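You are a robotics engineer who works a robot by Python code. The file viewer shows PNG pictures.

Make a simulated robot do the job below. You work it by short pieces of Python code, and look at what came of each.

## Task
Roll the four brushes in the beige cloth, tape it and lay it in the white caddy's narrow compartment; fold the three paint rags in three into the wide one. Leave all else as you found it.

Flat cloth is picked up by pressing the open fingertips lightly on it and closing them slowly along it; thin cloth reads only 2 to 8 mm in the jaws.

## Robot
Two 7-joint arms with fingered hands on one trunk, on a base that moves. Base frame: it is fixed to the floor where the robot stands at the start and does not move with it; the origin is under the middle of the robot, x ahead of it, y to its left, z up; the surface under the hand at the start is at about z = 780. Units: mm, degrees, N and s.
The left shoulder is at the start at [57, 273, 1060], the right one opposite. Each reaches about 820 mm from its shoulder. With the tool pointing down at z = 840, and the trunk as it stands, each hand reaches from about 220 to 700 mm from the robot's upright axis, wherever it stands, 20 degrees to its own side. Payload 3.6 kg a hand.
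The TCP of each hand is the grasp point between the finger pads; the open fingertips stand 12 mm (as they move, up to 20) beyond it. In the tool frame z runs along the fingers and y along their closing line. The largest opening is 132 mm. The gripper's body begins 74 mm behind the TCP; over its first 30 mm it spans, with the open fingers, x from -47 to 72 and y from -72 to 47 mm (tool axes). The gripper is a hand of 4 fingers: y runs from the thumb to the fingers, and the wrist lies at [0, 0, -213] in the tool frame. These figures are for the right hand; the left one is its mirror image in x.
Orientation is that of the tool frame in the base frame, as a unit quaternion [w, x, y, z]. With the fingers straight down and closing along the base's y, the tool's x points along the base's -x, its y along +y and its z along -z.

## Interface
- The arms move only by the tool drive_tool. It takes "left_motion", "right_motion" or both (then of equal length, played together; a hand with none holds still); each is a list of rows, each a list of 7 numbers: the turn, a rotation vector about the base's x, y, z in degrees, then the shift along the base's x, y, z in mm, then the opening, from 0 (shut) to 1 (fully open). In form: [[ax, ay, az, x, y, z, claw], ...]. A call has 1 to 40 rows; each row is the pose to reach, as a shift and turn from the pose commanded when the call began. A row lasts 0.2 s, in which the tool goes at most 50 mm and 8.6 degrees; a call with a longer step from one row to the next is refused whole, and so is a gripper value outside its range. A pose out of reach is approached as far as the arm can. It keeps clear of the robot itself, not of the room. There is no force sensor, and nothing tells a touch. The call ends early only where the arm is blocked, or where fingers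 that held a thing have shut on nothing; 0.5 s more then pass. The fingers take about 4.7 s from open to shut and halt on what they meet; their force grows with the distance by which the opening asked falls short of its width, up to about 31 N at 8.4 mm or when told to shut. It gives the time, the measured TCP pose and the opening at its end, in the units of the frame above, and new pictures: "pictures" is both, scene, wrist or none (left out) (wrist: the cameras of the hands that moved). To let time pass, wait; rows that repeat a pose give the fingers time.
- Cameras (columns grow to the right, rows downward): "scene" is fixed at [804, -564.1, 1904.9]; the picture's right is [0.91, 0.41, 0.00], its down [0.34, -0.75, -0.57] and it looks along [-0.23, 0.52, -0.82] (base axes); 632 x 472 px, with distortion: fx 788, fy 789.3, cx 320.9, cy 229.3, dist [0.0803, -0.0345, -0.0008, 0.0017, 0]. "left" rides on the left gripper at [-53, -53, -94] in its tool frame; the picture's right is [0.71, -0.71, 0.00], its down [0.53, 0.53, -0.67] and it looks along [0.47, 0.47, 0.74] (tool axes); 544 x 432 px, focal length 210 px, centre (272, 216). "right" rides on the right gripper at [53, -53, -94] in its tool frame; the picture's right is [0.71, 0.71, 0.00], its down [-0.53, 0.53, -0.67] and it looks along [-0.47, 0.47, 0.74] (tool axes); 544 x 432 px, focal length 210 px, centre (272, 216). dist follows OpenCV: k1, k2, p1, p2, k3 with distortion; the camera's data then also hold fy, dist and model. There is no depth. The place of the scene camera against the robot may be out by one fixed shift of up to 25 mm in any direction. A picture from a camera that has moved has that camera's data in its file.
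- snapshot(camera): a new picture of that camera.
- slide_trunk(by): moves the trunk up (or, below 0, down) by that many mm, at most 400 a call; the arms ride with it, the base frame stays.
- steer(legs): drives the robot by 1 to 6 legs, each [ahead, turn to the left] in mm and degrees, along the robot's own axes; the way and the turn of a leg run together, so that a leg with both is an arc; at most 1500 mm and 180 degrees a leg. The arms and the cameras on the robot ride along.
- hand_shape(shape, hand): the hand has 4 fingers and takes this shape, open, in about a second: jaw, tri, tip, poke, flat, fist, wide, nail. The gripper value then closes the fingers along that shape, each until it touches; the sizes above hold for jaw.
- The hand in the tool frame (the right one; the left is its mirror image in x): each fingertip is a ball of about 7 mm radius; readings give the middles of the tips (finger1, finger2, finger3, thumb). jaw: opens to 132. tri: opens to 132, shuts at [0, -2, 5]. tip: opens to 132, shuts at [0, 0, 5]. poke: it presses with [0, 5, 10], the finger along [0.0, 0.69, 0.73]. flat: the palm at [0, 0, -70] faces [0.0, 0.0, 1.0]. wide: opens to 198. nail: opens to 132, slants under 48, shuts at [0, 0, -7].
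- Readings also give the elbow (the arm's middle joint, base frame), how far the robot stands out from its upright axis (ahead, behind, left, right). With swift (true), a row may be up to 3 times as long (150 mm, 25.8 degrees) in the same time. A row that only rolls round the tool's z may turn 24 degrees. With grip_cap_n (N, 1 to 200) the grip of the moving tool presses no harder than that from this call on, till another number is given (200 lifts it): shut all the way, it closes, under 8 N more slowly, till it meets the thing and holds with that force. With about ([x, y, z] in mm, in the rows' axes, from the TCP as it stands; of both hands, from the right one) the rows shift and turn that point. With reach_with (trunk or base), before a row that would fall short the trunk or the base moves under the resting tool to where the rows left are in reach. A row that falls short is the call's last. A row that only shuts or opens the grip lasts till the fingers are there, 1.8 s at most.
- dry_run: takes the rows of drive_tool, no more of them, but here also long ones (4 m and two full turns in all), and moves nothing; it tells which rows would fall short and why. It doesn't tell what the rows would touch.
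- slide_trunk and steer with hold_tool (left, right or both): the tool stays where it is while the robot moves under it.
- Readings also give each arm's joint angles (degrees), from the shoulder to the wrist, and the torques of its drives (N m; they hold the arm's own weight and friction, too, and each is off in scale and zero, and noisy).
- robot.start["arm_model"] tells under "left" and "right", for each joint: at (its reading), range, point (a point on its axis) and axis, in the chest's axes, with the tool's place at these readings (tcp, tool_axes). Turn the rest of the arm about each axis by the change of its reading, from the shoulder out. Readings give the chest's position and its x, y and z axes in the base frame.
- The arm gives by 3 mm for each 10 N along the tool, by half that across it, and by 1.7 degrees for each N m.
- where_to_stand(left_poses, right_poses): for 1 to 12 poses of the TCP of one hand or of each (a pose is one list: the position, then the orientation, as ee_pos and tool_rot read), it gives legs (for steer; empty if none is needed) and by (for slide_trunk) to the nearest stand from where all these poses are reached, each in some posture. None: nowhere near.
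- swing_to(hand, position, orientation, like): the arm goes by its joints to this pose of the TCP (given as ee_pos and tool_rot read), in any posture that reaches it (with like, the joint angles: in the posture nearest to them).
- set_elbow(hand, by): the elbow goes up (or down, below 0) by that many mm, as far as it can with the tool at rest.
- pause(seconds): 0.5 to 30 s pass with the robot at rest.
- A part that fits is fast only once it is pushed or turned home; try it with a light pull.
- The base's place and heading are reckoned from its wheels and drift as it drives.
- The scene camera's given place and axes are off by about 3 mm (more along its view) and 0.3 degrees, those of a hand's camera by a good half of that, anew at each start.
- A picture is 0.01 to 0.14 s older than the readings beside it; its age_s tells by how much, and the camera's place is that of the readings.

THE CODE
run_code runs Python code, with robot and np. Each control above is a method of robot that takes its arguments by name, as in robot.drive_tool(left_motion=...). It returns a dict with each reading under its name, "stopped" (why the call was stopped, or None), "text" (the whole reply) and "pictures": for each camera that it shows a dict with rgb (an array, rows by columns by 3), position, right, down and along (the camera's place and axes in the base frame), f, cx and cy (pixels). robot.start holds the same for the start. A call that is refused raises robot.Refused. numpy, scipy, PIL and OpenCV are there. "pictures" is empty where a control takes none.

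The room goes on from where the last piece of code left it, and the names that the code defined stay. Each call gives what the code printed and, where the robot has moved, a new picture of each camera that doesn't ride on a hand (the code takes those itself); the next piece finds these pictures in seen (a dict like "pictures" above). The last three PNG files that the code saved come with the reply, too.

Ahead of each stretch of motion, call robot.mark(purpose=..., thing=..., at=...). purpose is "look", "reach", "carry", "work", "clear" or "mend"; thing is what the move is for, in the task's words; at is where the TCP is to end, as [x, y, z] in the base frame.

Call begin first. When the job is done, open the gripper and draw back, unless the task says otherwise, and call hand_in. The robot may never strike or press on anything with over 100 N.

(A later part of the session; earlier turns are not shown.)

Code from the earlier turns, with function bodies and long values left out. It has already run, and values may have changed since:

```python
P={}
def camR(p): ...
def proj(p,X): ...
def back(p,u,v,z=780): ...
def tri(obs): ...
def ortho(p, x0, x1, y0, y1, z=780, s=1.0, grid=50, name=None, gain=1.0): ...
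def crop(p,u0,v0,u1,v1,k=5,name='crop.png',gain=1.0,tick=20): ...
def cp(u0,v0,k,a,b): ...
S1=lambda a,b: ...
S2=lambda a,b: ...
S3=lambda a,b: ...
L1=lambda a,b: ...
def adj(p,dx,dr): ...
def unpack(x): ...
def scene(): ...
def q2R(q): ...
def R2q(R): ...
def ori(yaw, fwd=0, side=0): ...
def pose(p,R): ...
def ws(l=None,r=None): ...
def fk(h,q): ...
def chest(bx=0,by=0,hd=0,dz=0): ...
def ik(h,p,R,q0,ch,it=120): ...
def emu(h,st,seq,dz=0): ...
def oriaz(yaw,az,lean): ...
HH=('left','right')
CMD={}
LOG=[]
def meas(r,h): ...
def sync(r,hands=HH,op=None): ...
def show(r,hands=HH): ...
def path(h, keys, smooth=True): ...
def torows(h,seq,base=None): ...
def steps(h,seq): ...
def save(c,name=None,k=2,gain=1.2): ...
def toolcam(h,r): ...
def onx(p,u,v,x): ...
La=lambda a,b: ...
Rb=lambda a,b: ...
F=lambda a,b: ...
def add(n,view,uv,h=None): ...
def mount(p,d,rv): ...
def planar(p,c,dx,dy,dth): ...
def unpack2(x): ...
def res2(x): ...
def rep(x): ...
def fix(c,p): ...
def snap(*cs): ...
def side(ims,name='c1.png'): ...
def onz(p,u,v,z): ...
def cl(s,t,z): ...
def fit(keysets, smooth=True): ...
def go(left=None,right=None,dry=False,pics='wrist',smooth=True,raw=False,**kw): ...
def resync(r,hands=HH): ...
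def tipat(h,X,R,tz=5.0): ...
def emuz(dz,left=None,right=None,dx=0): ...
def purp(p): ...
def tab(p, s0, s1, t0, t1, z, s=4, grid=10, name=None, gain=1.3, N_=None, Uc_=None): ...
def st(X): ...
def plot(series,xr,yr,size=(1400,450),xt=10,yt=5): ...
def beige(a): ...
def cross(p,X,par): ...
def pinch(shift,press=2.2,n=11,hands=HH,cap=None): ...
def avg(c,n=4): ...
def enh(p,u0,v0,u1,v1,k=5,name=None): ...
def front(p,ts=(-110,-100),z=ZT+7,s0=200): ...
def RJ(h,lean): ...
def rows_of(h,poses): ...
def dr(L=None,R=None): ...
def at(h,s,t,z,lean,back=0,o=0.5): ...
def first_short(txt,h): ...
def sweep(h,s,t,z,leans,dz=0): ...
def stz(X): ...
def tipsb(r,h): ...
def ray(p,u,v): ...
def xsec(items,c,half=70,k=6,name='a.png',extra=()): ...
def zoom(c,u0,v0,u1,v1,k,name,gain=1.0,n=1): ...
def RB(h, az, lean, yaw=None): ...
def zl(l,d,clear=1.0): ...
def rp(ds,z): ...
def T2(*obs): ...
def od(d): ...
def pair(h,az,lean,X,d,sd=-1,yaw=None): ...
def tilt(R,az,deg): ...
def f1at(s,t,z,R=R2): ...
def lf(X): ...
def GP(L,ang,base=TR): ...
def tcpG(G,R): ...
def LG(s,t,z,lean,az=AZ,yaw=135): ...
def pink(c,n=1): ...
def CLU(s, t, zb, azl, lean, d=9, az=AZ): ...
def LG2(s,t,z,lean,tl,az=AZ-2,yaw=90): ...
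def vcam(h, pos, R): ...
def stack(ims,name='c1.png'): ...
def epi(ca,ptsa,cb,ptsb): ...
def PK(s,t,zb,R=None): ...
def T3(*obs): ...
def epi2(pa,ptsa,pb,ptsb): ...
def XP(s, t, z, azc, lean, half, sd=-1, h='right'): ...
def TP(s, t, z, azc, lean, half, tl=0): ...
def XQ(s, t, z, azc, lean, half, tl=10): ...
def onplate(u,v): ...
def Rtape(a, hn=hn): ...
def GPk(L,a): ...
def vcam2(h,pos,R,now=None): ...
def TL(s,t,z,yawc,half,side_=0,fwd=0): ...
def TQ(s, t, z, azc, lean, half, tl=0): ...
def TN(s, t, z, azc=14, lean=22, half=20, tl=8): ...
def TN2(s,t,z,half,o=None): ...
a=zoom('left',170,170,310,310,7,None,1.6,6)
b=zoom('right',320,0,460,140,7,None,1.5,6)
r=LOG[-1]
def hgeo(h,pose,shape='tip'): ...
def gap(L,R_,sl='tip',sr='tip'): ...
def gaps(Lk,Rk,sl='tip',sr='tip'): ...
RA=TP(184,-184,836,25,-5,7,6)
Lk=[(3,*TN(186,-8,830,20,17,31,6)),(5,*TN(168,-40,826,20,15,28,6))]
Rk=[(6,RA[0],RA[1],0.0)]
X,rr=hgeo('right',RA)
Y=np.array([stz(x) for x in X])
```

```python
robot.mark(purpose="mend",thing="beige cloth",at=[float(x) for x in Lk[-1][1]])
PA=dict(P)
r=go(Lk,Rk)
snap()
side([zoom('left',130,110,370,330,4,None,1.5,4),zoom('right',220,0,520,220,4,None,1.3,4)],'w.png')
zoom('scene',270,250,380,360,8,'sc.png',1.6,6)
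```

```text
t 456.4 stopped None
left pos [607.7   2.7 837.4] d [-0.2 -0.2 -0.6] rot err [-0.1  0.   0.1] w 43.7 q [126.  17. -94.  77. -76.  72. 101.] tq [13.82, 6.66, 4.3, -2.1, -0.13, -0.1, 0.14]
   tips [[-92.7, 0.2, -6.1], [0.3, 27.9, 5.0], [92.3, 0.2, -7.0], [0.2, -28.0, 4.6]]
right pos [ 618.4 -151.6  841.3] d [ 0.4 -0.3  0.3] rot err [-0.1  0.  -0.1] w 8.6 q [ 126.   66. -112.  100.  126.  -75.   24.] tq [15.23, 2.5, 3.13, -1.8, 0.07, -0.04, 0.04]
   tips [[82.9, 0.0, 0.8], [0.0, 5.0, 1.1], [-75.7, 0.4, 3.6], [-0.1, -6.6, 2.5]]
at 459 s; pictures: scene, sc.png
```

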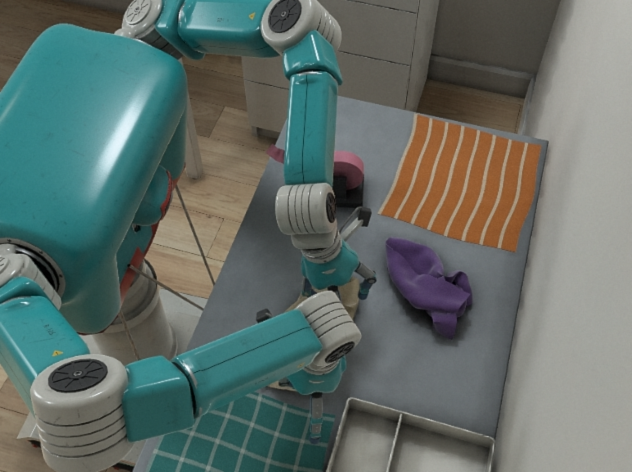

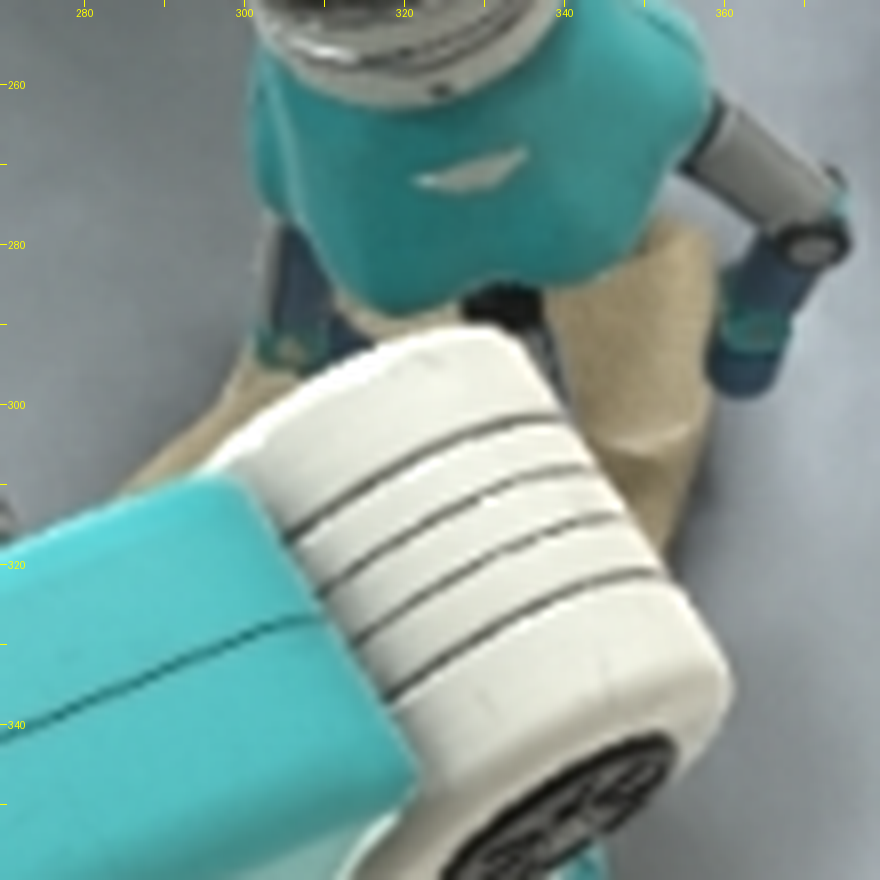

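View /workdir/runs/start0/w.png

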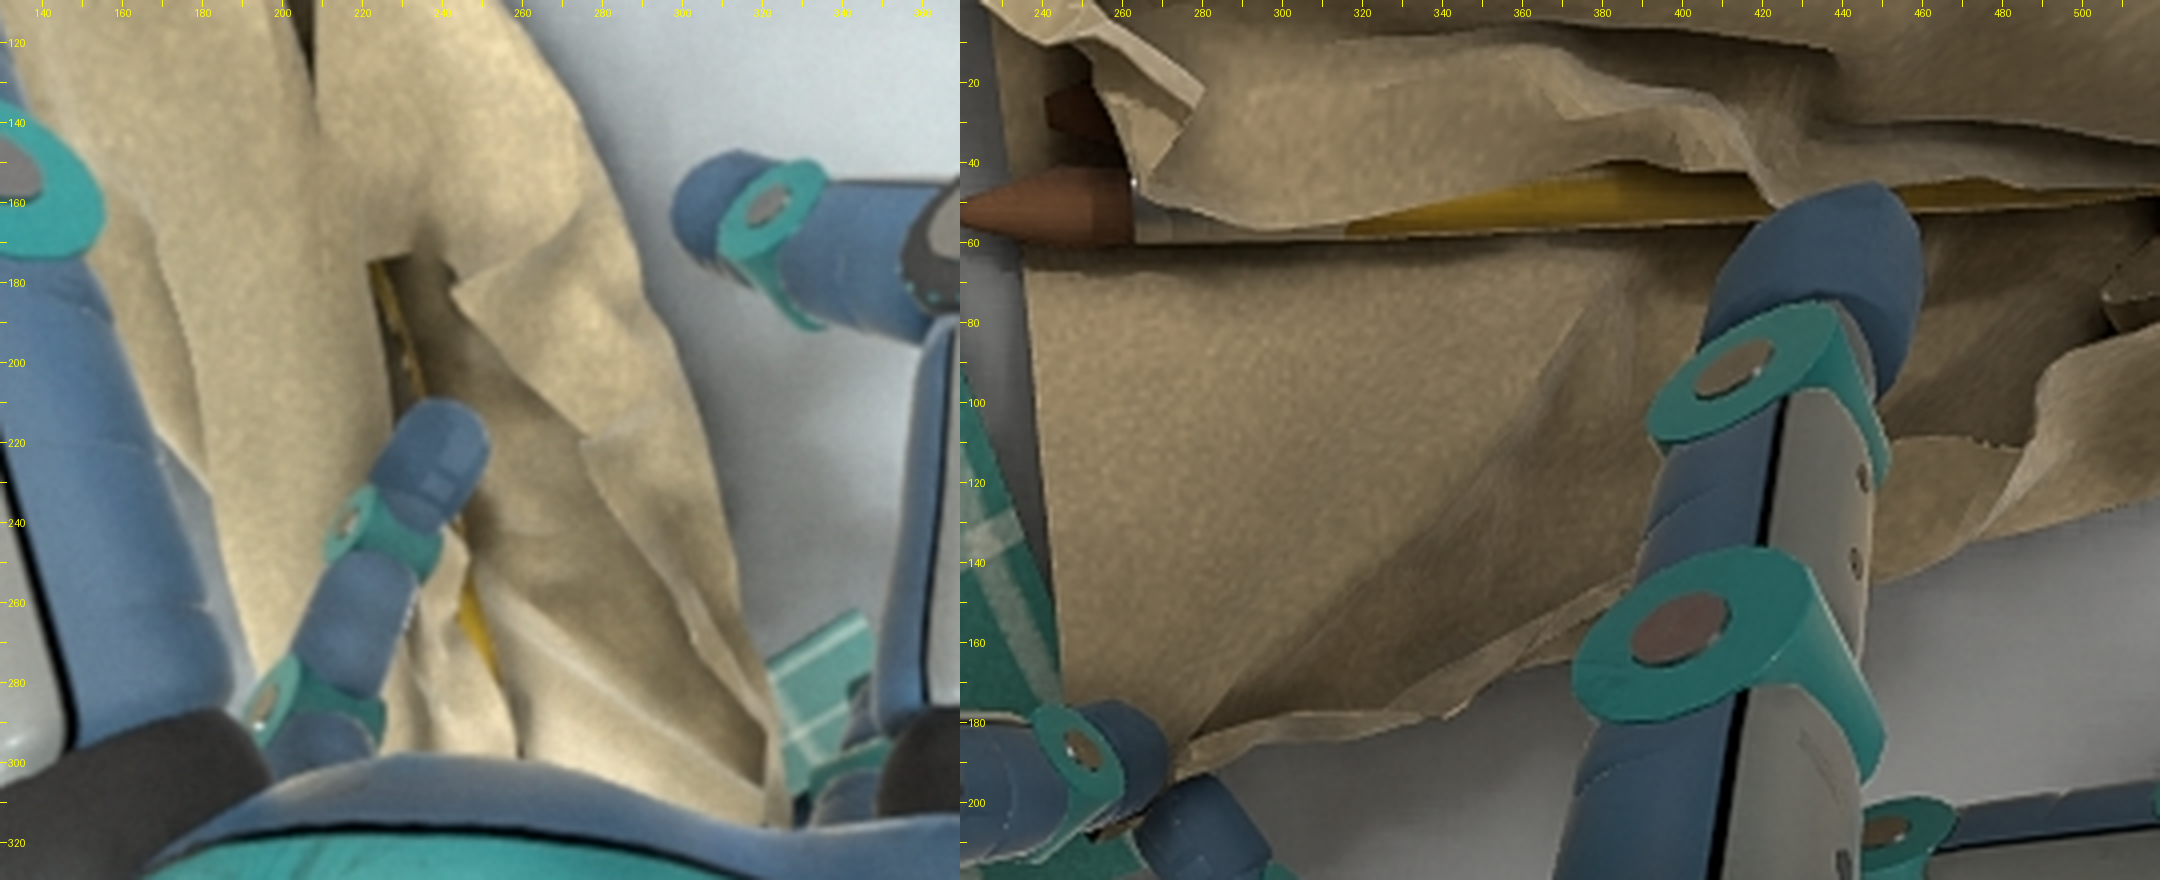

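```python
hemL=[(242,181),(258,201),(275,219),(276,226),(290,248),(303,266),(322,295)]
epi('right',[(518,91),(505,95),(493,100),(489,107),(488,113),(470,110),(453,109),(385,143),(360,162),(340,176),(310,177)],'left',hemL)
print('brush'); epi('right',[(380,47),(400,48),(470,46),(500,46)],'left',[(222,175),(235,207),(246,240),(250,268),(254,280)])
print('peak'); T3((P['left'],242,181),(PA['left'],240,238)); T3((P['left'],221,175),(PA['left'],209,224)); T3((P['left'],233,172),(PA['left'],219,220))
for uv in [(242,181),(258,201),(275,219)]: print(stz(back(P['left'],*uv,810)).round())
for uv in [(275,140),(290,180),(305,225),(314,255)]: print('base',stz(back(P['left'],*uv,790)).round())
side([zoom('right',420,0,544,160,7,None,1.8,6),zoom('left',190,120,320,280,7,None,1.4,6)],'m1.png')
```

```text
(518, 91) [259. 202.] [183.3 -41.8 811.8] [0. 0.]
(505, 95) [262. 205.] [183.7 -46.4 809.9] [0.1 0.1]
(493, 100) [266. 209.] [184.5 -51.7 809.3] [0. 0.]
(489, 107) [271. 215.] [186.  -56.  812.8] [0.2 0.2]
(488, 113) [278. 229.] [185.4 -63.7 822. ] [0.1 0.1]
(470, 110) [274. 218.] [186.1 -62.6 808.7] [0.1 0.1]
(453, 109) [271. 215.] [185.2 -66.  799.9] [0.2 0.2]
(385, 143) [297. 258.] [ 186.1 -112.4  813.7] [0.2 0.2]
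(360, 162) [310. 277.] [ 187.8 -131.6  825. ] [0.2 0.2]
(340, 176) [318. 288.] [ 189.  -145.   830.6] [0.2 0.2]
(310, 177) [318. 288.] [ 188.4 -161.1  821.3] [0. 0.]
brush
(380, 47) [250. 268.] [ 140.3 -107.8  801.8] [1.6 1.6]
(400, 48) [222. 175.] [153.  -52.7 708.7] [1.2 1.2]
(470, 46) [222. 175.] [162.8 -31.9 760. ] [0.6 0.6]
(500, 46) [222. 175.] [166.  -25.6 775.8] [0.2 0.2]
peak
[180.8 -22.5 809.1] [0.1 0.1]
[162.1 -22.4 775.3] [4.5 4.5]
[171.2 -24.7 775. ] [5. 5.]
[181. -22. 810.]
[183. -41. 810.]
[187. -63. 810.]
base [214. -17. 790.]
base [212. -52. 790.]
base [ 207. -104.  790.]
base [ 202. -151.  790.]
at 463 s; pictures: m1.png
```

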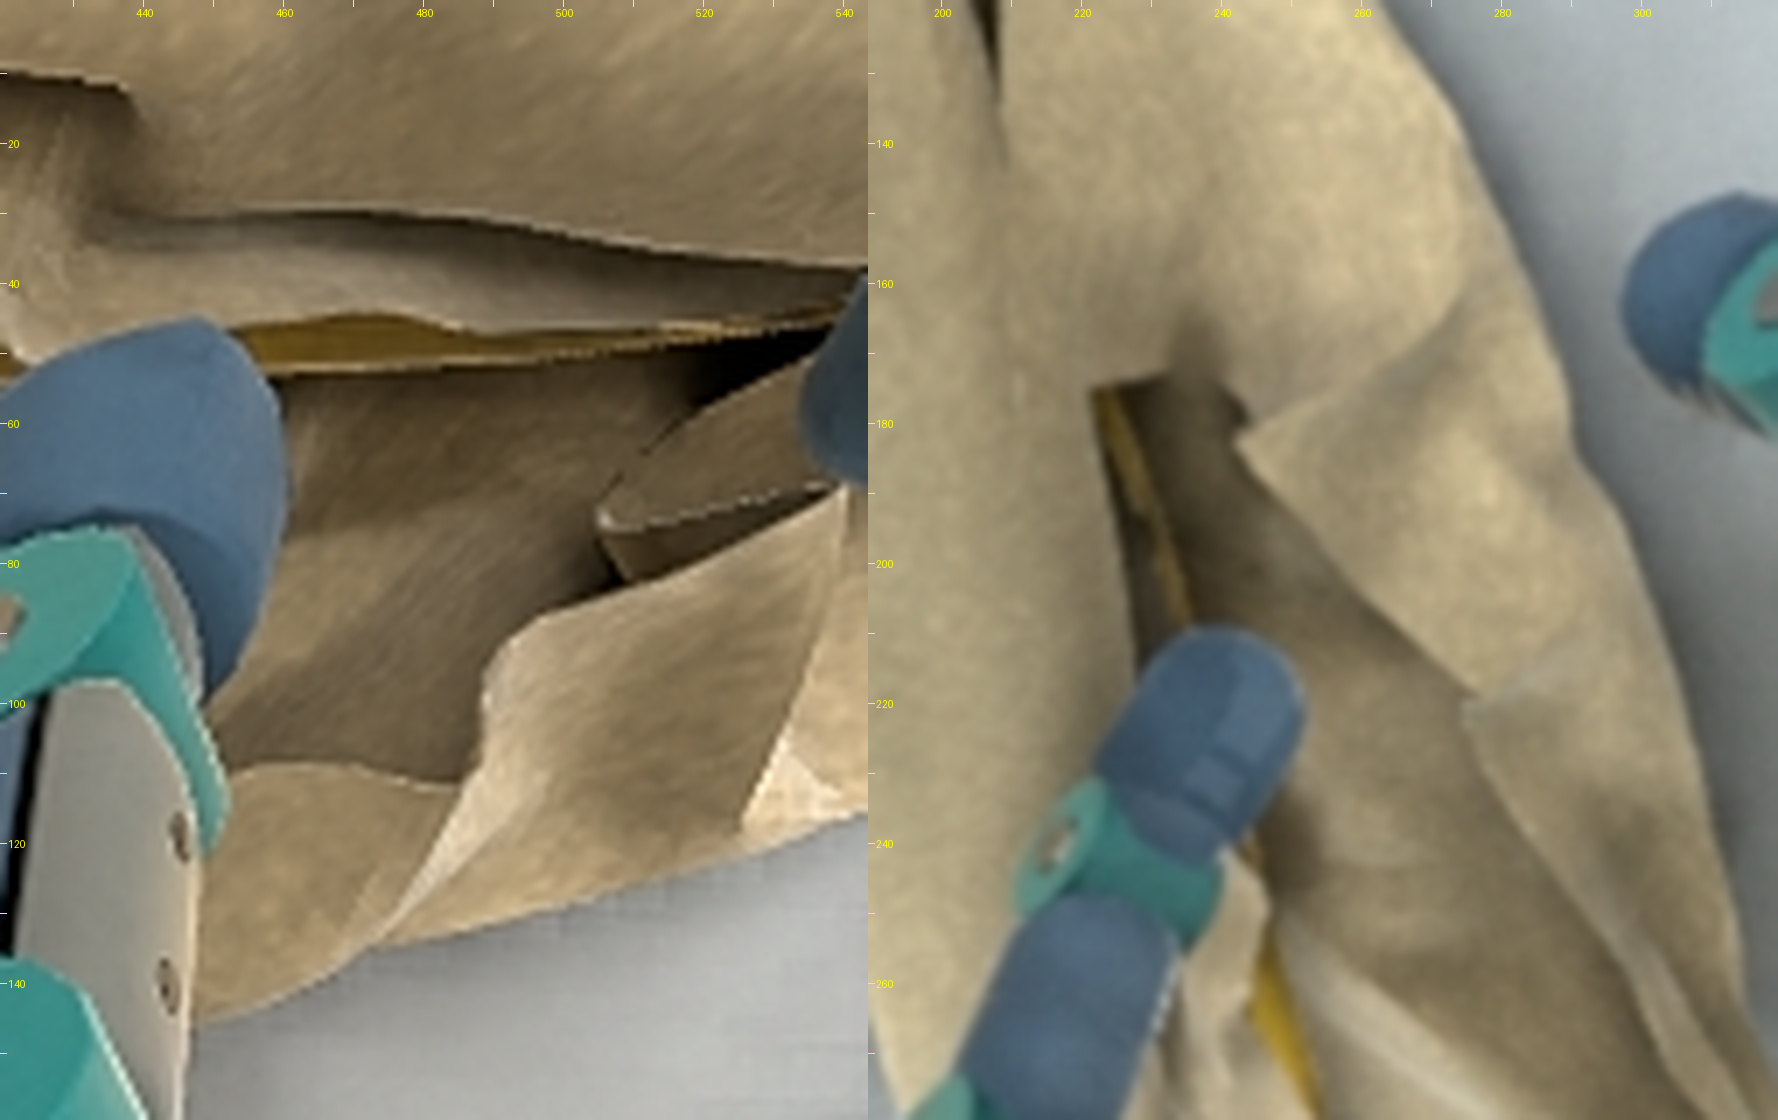

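```python
A=TN(171,-42,794.5,20,15,28,6); Bp=TQ(203,-32,799.5,20,15,7,6)
robot.mark(purpose="reach",thing="beige cloth",at=[float(x) for x in Bp[0]])
p0,R0,o0=CMD['left']
rows=[(p0+(A[0]-p0)*f,A[1],A[2]) for f in (0.25,0.6,0.9,1.0)]
rows+=[(A[0]+(Bp[0]-A[0])*f,A[1],0.0) for f in (0.3,0.6,0.85,1,1,1,1,1,1)]
r=go(rows,None,raw=True,grip_cap_n=15)
if r['stopped']: resync(r,('left',))
snap()
side([zoom('left',160,90,380,310,4,None,1.5,4),zoom('right',324,0,544,220,4,None,1.5,4)],'m1.png')
```

```text
t 465.8 stopped None
left pos [618.    2.1 803.8] d [ 0.1  0.1 -0.5] rot err [-0.1  0.   0.1] w 0.0 q [123.  15. -96.  76. -78.  69. 101.] tq [13.57, 6.51, 4.34, -2.49, -0.09, 0.01, 0.12]
   tips [[-92.7, 0.2, -6.1], [-0.2, 6.3, 10.2], [92.9, -0.7, -6.5], [-0.3, -5.2, 7.5]]
at 467 s; pictures: scene, m1.png
```

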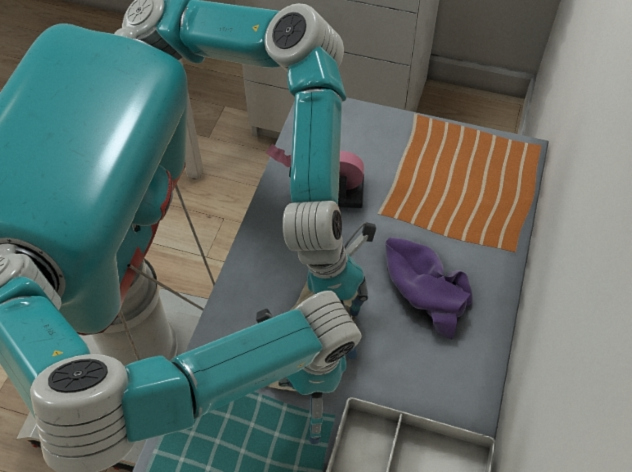

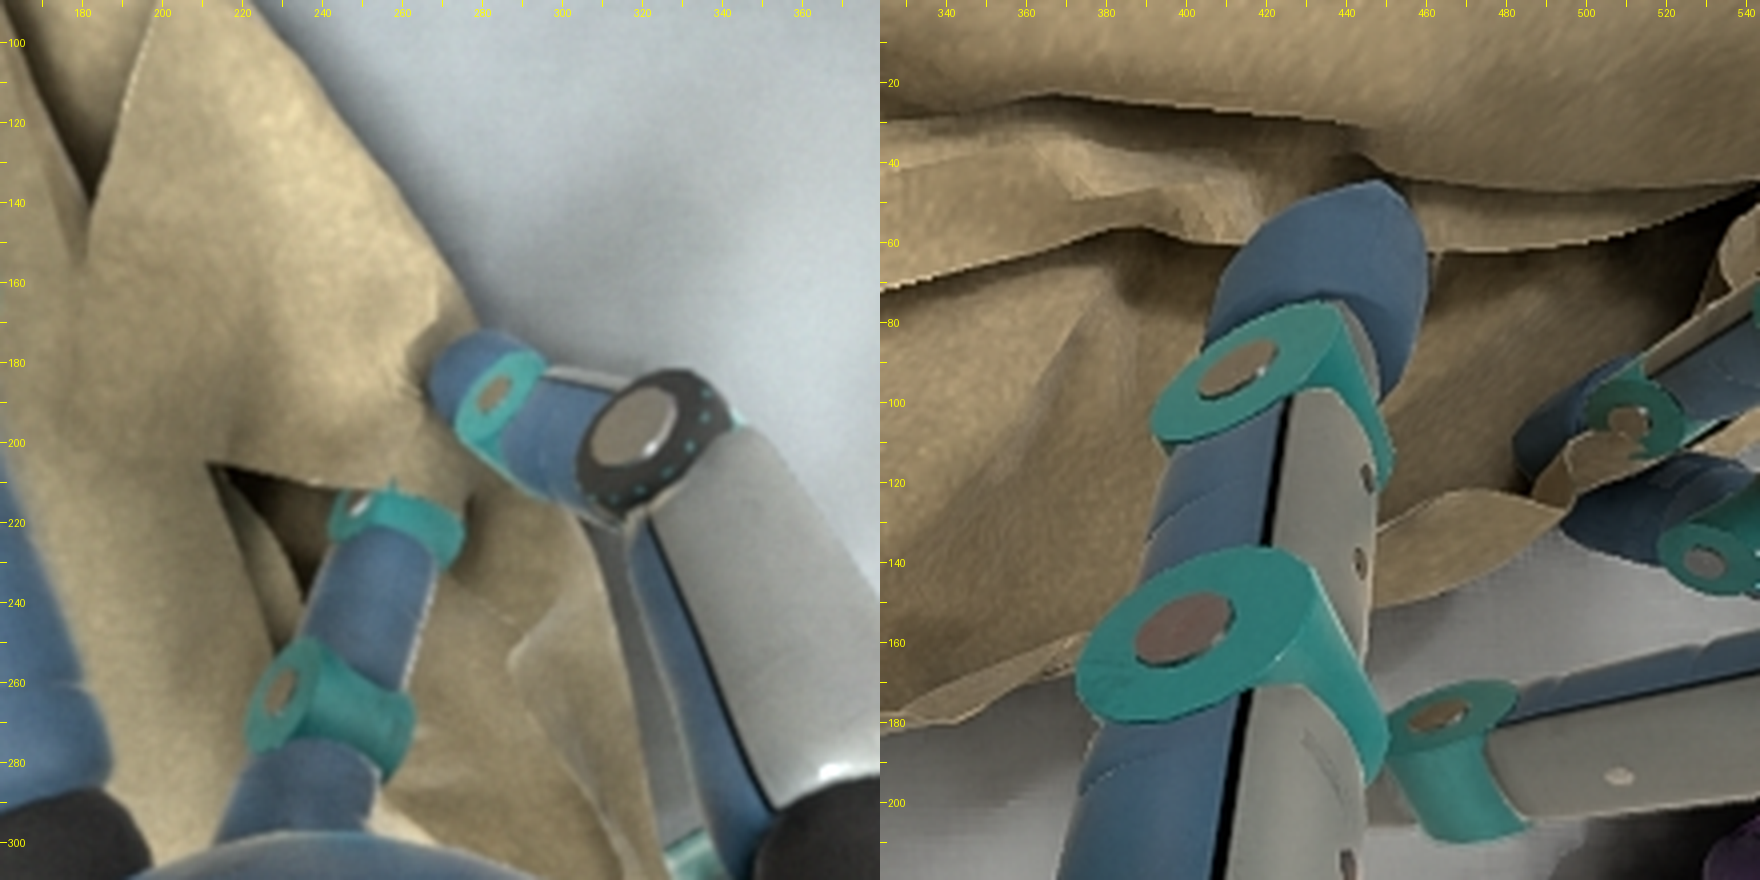

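```python
L1=TQ(214,-36,832,12,-25,7,6)
Lk=[(8,L1[0],L1[1],0.0)]
gaps(Lk,None); t=go(Lk,None,dry=True)
if t.startswith('every'):
    robot.mark(purpose="work",thing="beige cloth",at=[float(x) for x in L1[0]])
    r=go(Lk,None); snap()
    side([zoom('left',60,0,400,320,3,None,1.4,4),zoom('right',200,0,544,240,3,None,1.5,4)],'m1.png')
    zoom('scene',270,240,400,370,7,'sc.png',1.6,4)
```

```text
[38.4, 44.3, 45.6, 44.3, 42.8, 41.5, 40.1, 39.0]
8 rows {'left': (np.float64(4.4), np.float64(5.2))}
left hand would fall short: row 7, 8 (row 7: the arm would meet the robot's body; short by 6.0 mm and 7.0 degrees; no clear posture reaches the last pose from here; it does with the base 100.0 mm ahead and 0.0 to the left; it does with the tool turned by [9.0, -28.0, 3.0] degrees about the base axes; with reach_with the robot looks for a place from which the rows are in reach)
left fingertips at the last pose, as now bent (base frame): [[607.0, 70.0, 825.0], [626.0, -3.0, 830.0], [655.0, -71.0, 840.0], [635.0, 0.0, 827.0]]
at 470 s; pictures: scene
```

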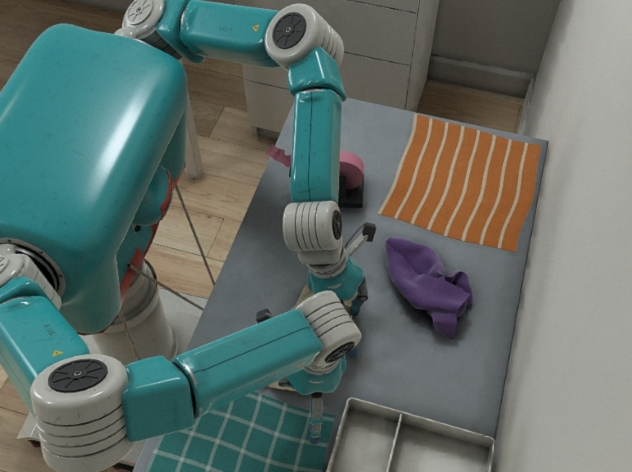

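```python
L1=TQ(214,-36,834,10,-14,7,10)
Lk=[(7,L1[0],L1[1],0.0)]
gaps(Lk,None); t=go(Lk,None,dry=True)
if t.startswith('every'):
    robot.mark(purpose="work",thing="beige cloth",at=[float(x) for x in L1[0]])
    r=go(Lk,None); snap()
    side([zoom('left',60,0,400,320,3,None,1.4,4),zoom('right',200,0,544,240,3,None,1.5,4)],'m1.png')
    zoom('scene',270,240,400,370,7,'sc.png',1.6,4)
```

```text
[37.3, 41.7, 43.5, 41.6, 39.8, 38.1, 37.0]
7 rows {'left': (np.float64(5.3), np.float64(4.6))}
every row is in reach
left fingertips at the last pose, as now bent (base frame): [[610.0, 70.0, 821.0], [626.0, -3.0, 831.0], [652.0, -71.0, 848.0], [636.0, 0.0, 830.0]]
t 474.3 stopped None
left pos [632.1   0.6 838.6] d [ 0.5  0.1 -0.2] rot err [-0.3  0.   0.1] w 0.0 q [114.   9. -82.  39. -57.  90.  60.] tq [16.05, 5.18, 3.24, -1.55, 0.39, 0.04, 0.12]
   tips [[-74.9, -0.3, 4.0], [-0.5, 5.4, 8.6], [75.3, -1.1, 4.3], [-0.3, -5.2, 7.5]]
at 474 s; pictures: scene, sc.png
```

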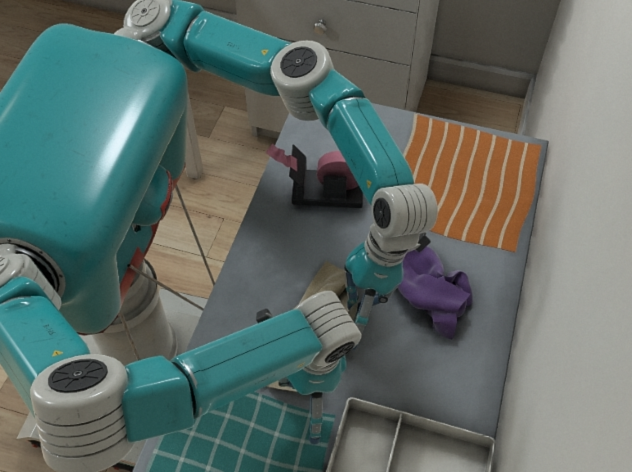

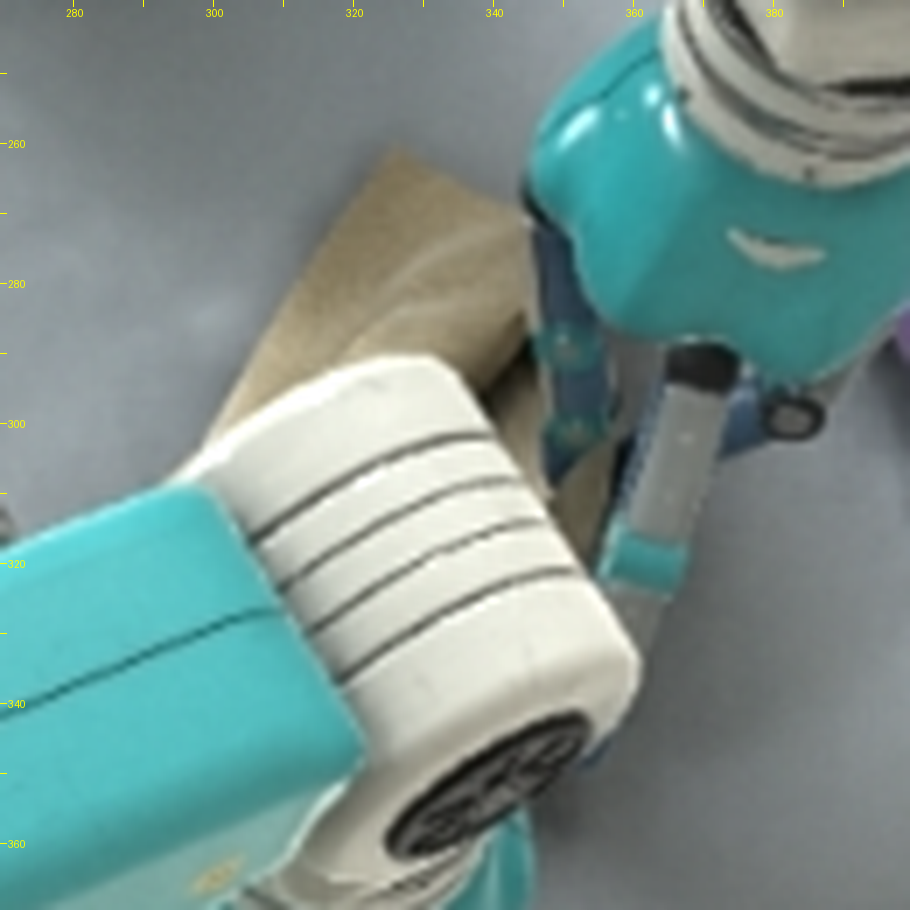

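View /workdir/runs/start0/m1.png

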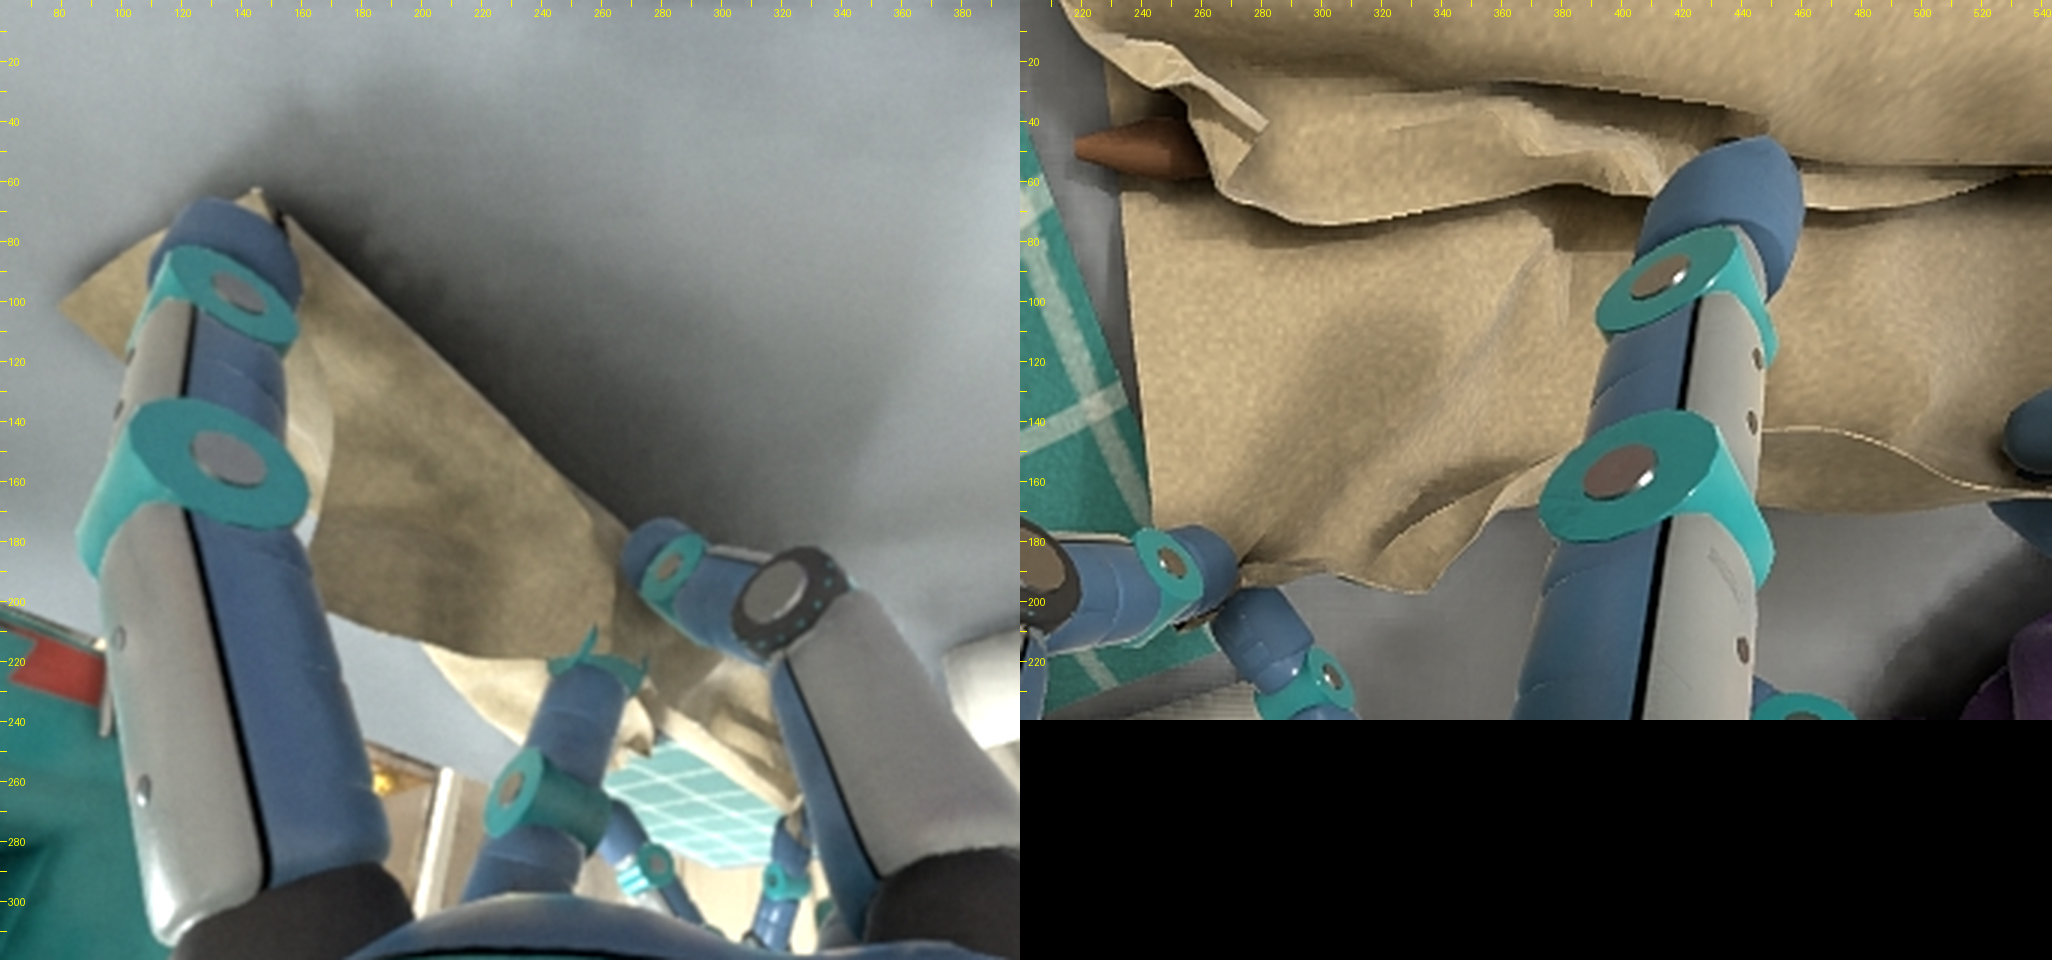

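```python
side([tab(P['right'],40,260,-210,10,794,4,10,None,1.4),tab(P['scene'],20,260,-210,90,792,3,10,None,1.5)],'t.png')
zoom('right',0,0,544,300,3,'m1.png',1.4,3)
print(stz(P['right']['position']).round(), stz(P['left']['position']).round())
for uv in [(80,101),(145,63),(165,205),(170,150)]: print(uv,stz(back(P['left'],*uv,790)).round(),stz(back(P['left'],*uv,810)).round())
T2(('left',80,101),('scene',326,261))
```

```text
[ 129. -166.  944.] [276.  44. 907.]
(80, 101) [138.  56. 790.] [162.  54. 810.]
(145, 63) [191.  43. 790.] [205.  43. 810.]
(165, 205) [ 75. -34. 790.] [109. -21. 810.]
(170, 150) [149.   4. 790.] [170.  11. 810.]
[140.5  54.9 790.8] [1.1 1.1]
at 474 s; pictures: t.png, m1.png
```

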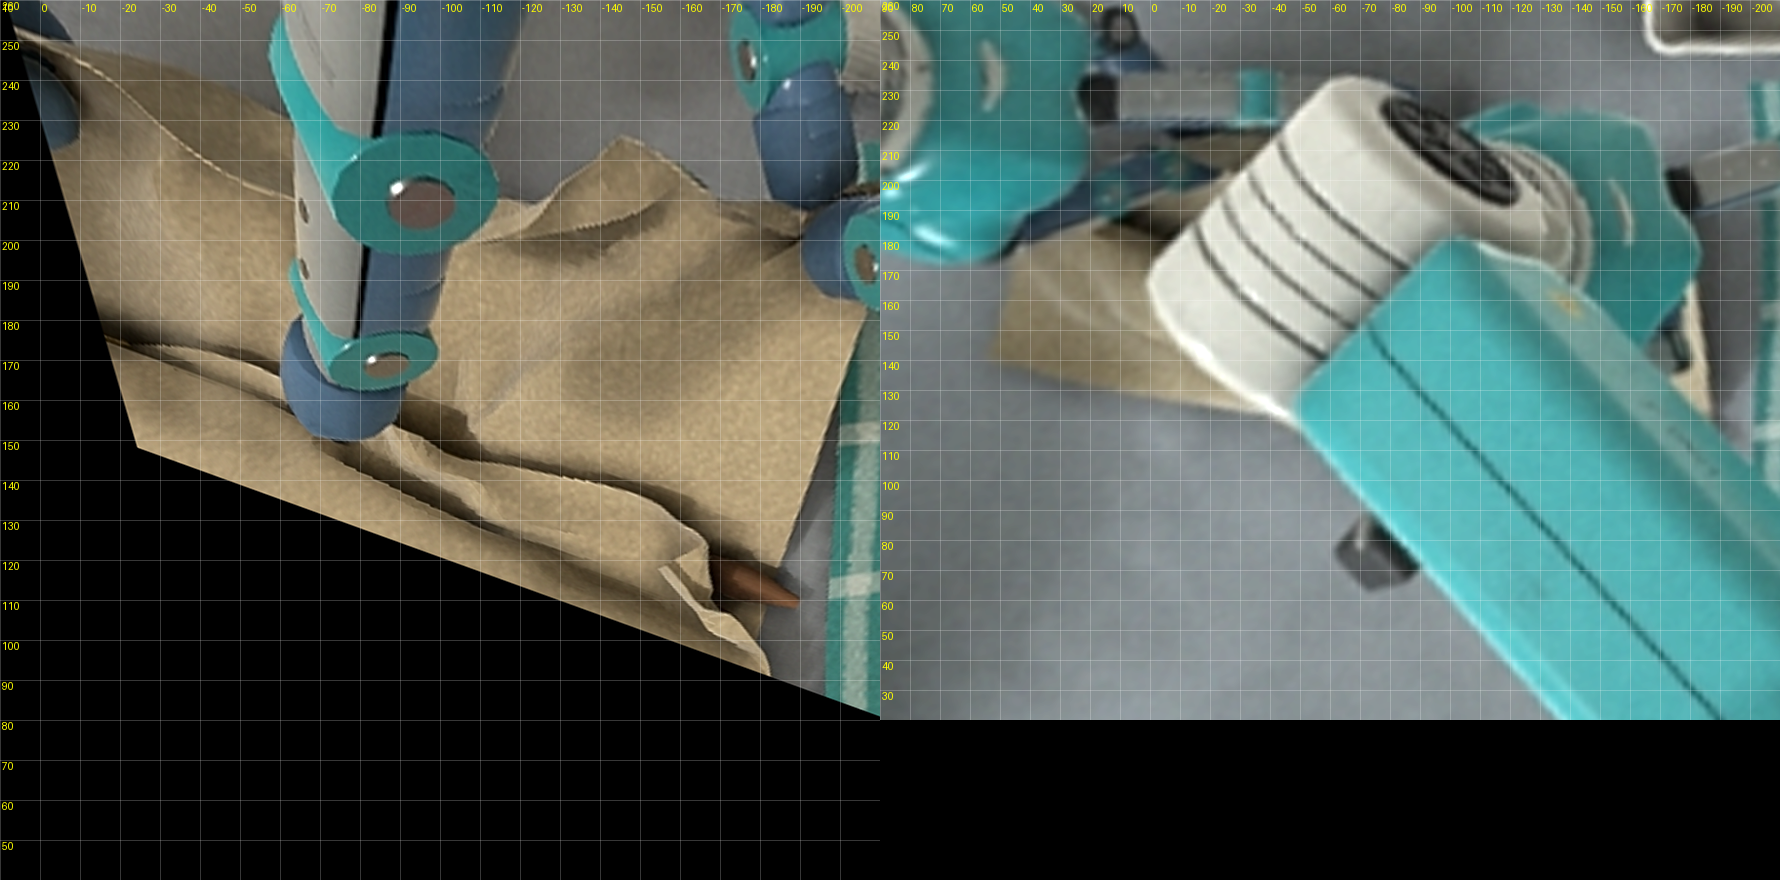

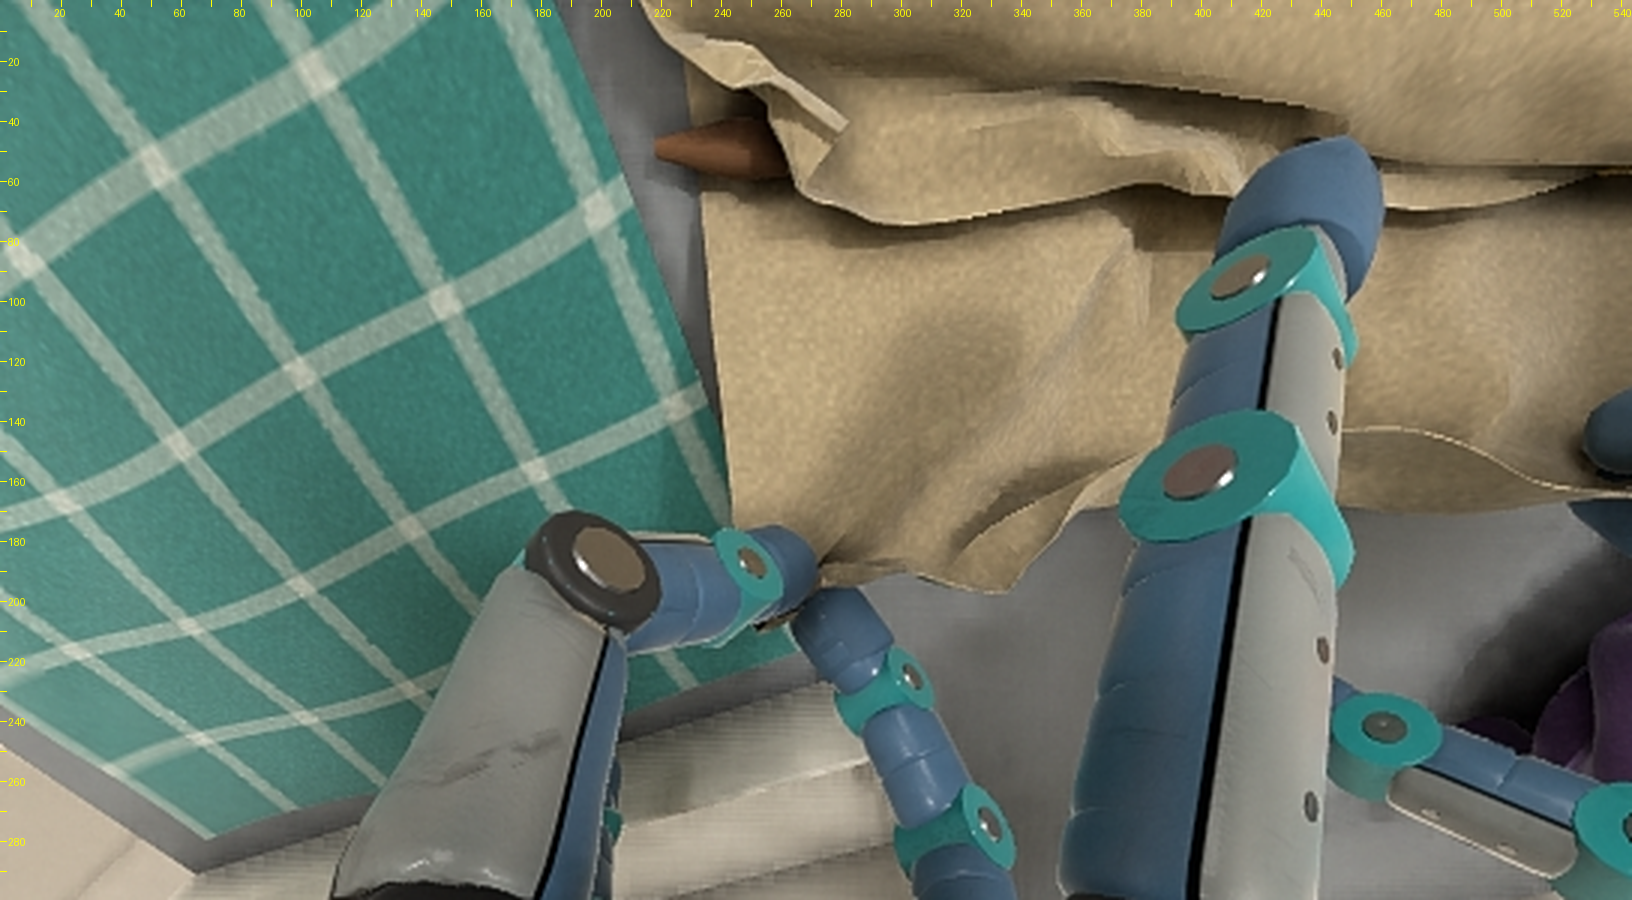

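```python
def K(n,pose,o=0.0): return (n,pose[0],pose[1],o)
Lk=[K(7,TQ(217,-8,834,15,-5,7,10)),K(5,TQ(186,-4,857,18,8,7,8))]
Rk=[K(7,TP(224,-174,844,22,0,7,2)),K(5,TP(186,-171,868,20,5,7,4))]
gaps(Lk,Rk); t=go(Lk,Rk,dry=True)
if t.startswith('every'):
    robot.mark(purpose="work",thing="beige cloth",at=[float(x) for x in Lk[-1][1]])
    r=go(Lk,Rk); snap()
    side([zoom('left',0,0,400,320,2,None,1.4,4),zoom('right',150,0,544,260,3,None,1.5,4)],'m1.png')
    side([tab(P['right'],40,260,-210,10,794,4,10,None,1.4),tab(P['scene'],20,260,-210,90,792,3,10,None,1.5)],'t.png')
```

```text
[41.9, 39.6, 34.8, 31.7, 30.0, 29.1, 28.9, 28.3, 28.1, 28.3, 29.4, 31.5]
12 rows {'left': (np.float64(11.2), np.float64(2.8)), 'right': (np.float64(13.9), np.float64(1.2))}
every row is in reach
left fingertips at the last pose, as now bent (base frame): [[568.0, 96.0, 847.0], [596.0, 26.0, 852.0], [630.0, -40.0, 868.0], [605.0, 30.0, 855.0]]
right fingertips at the last pose, as now bent (base frame): [[581.0, -64.0, 878.0], [623.0, -136.0, 872.0], [651.0, -205.0, 864.0], [612.0, -141.0, 870.0]]
t 477.2 stopped None
left pos [598.8  28.8 861.2] d [ 0.4  0.4 -0.7] rot err [ 0.  0. -0.] w 0.0 q [125.  25. -90.  81. -70.  73.  94.] tq [13.33, 6.01, 4.13, -2.47, 0.01, -0.08, 0.21]
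   tips [[-74.9, -0.3, 4.0], [-0.5, 5.4, 8.6], [75.3, -1.1, 4.3], [-0.1, -4.7, 7.1]]
right pos [ 618.5 -138.   873.3] d [0.8 0.4 0.3] rot err [-0.1  0.1  0.2] w 8.6 q [ 133.   69. -112.  107.  121.  -69.   35.] tq [13.49, 1.44, 3.34, -2.27, 0.03, -0.08, -0.01]
   tips [[82.9, 0.0, 0.8], [0.0, 5.0, 1.1], [-75.7, 0.4, 3.6], [-0.1, -6.6, 2.5]]
at 478 s; pictures: scene, m1.png, t.png
```

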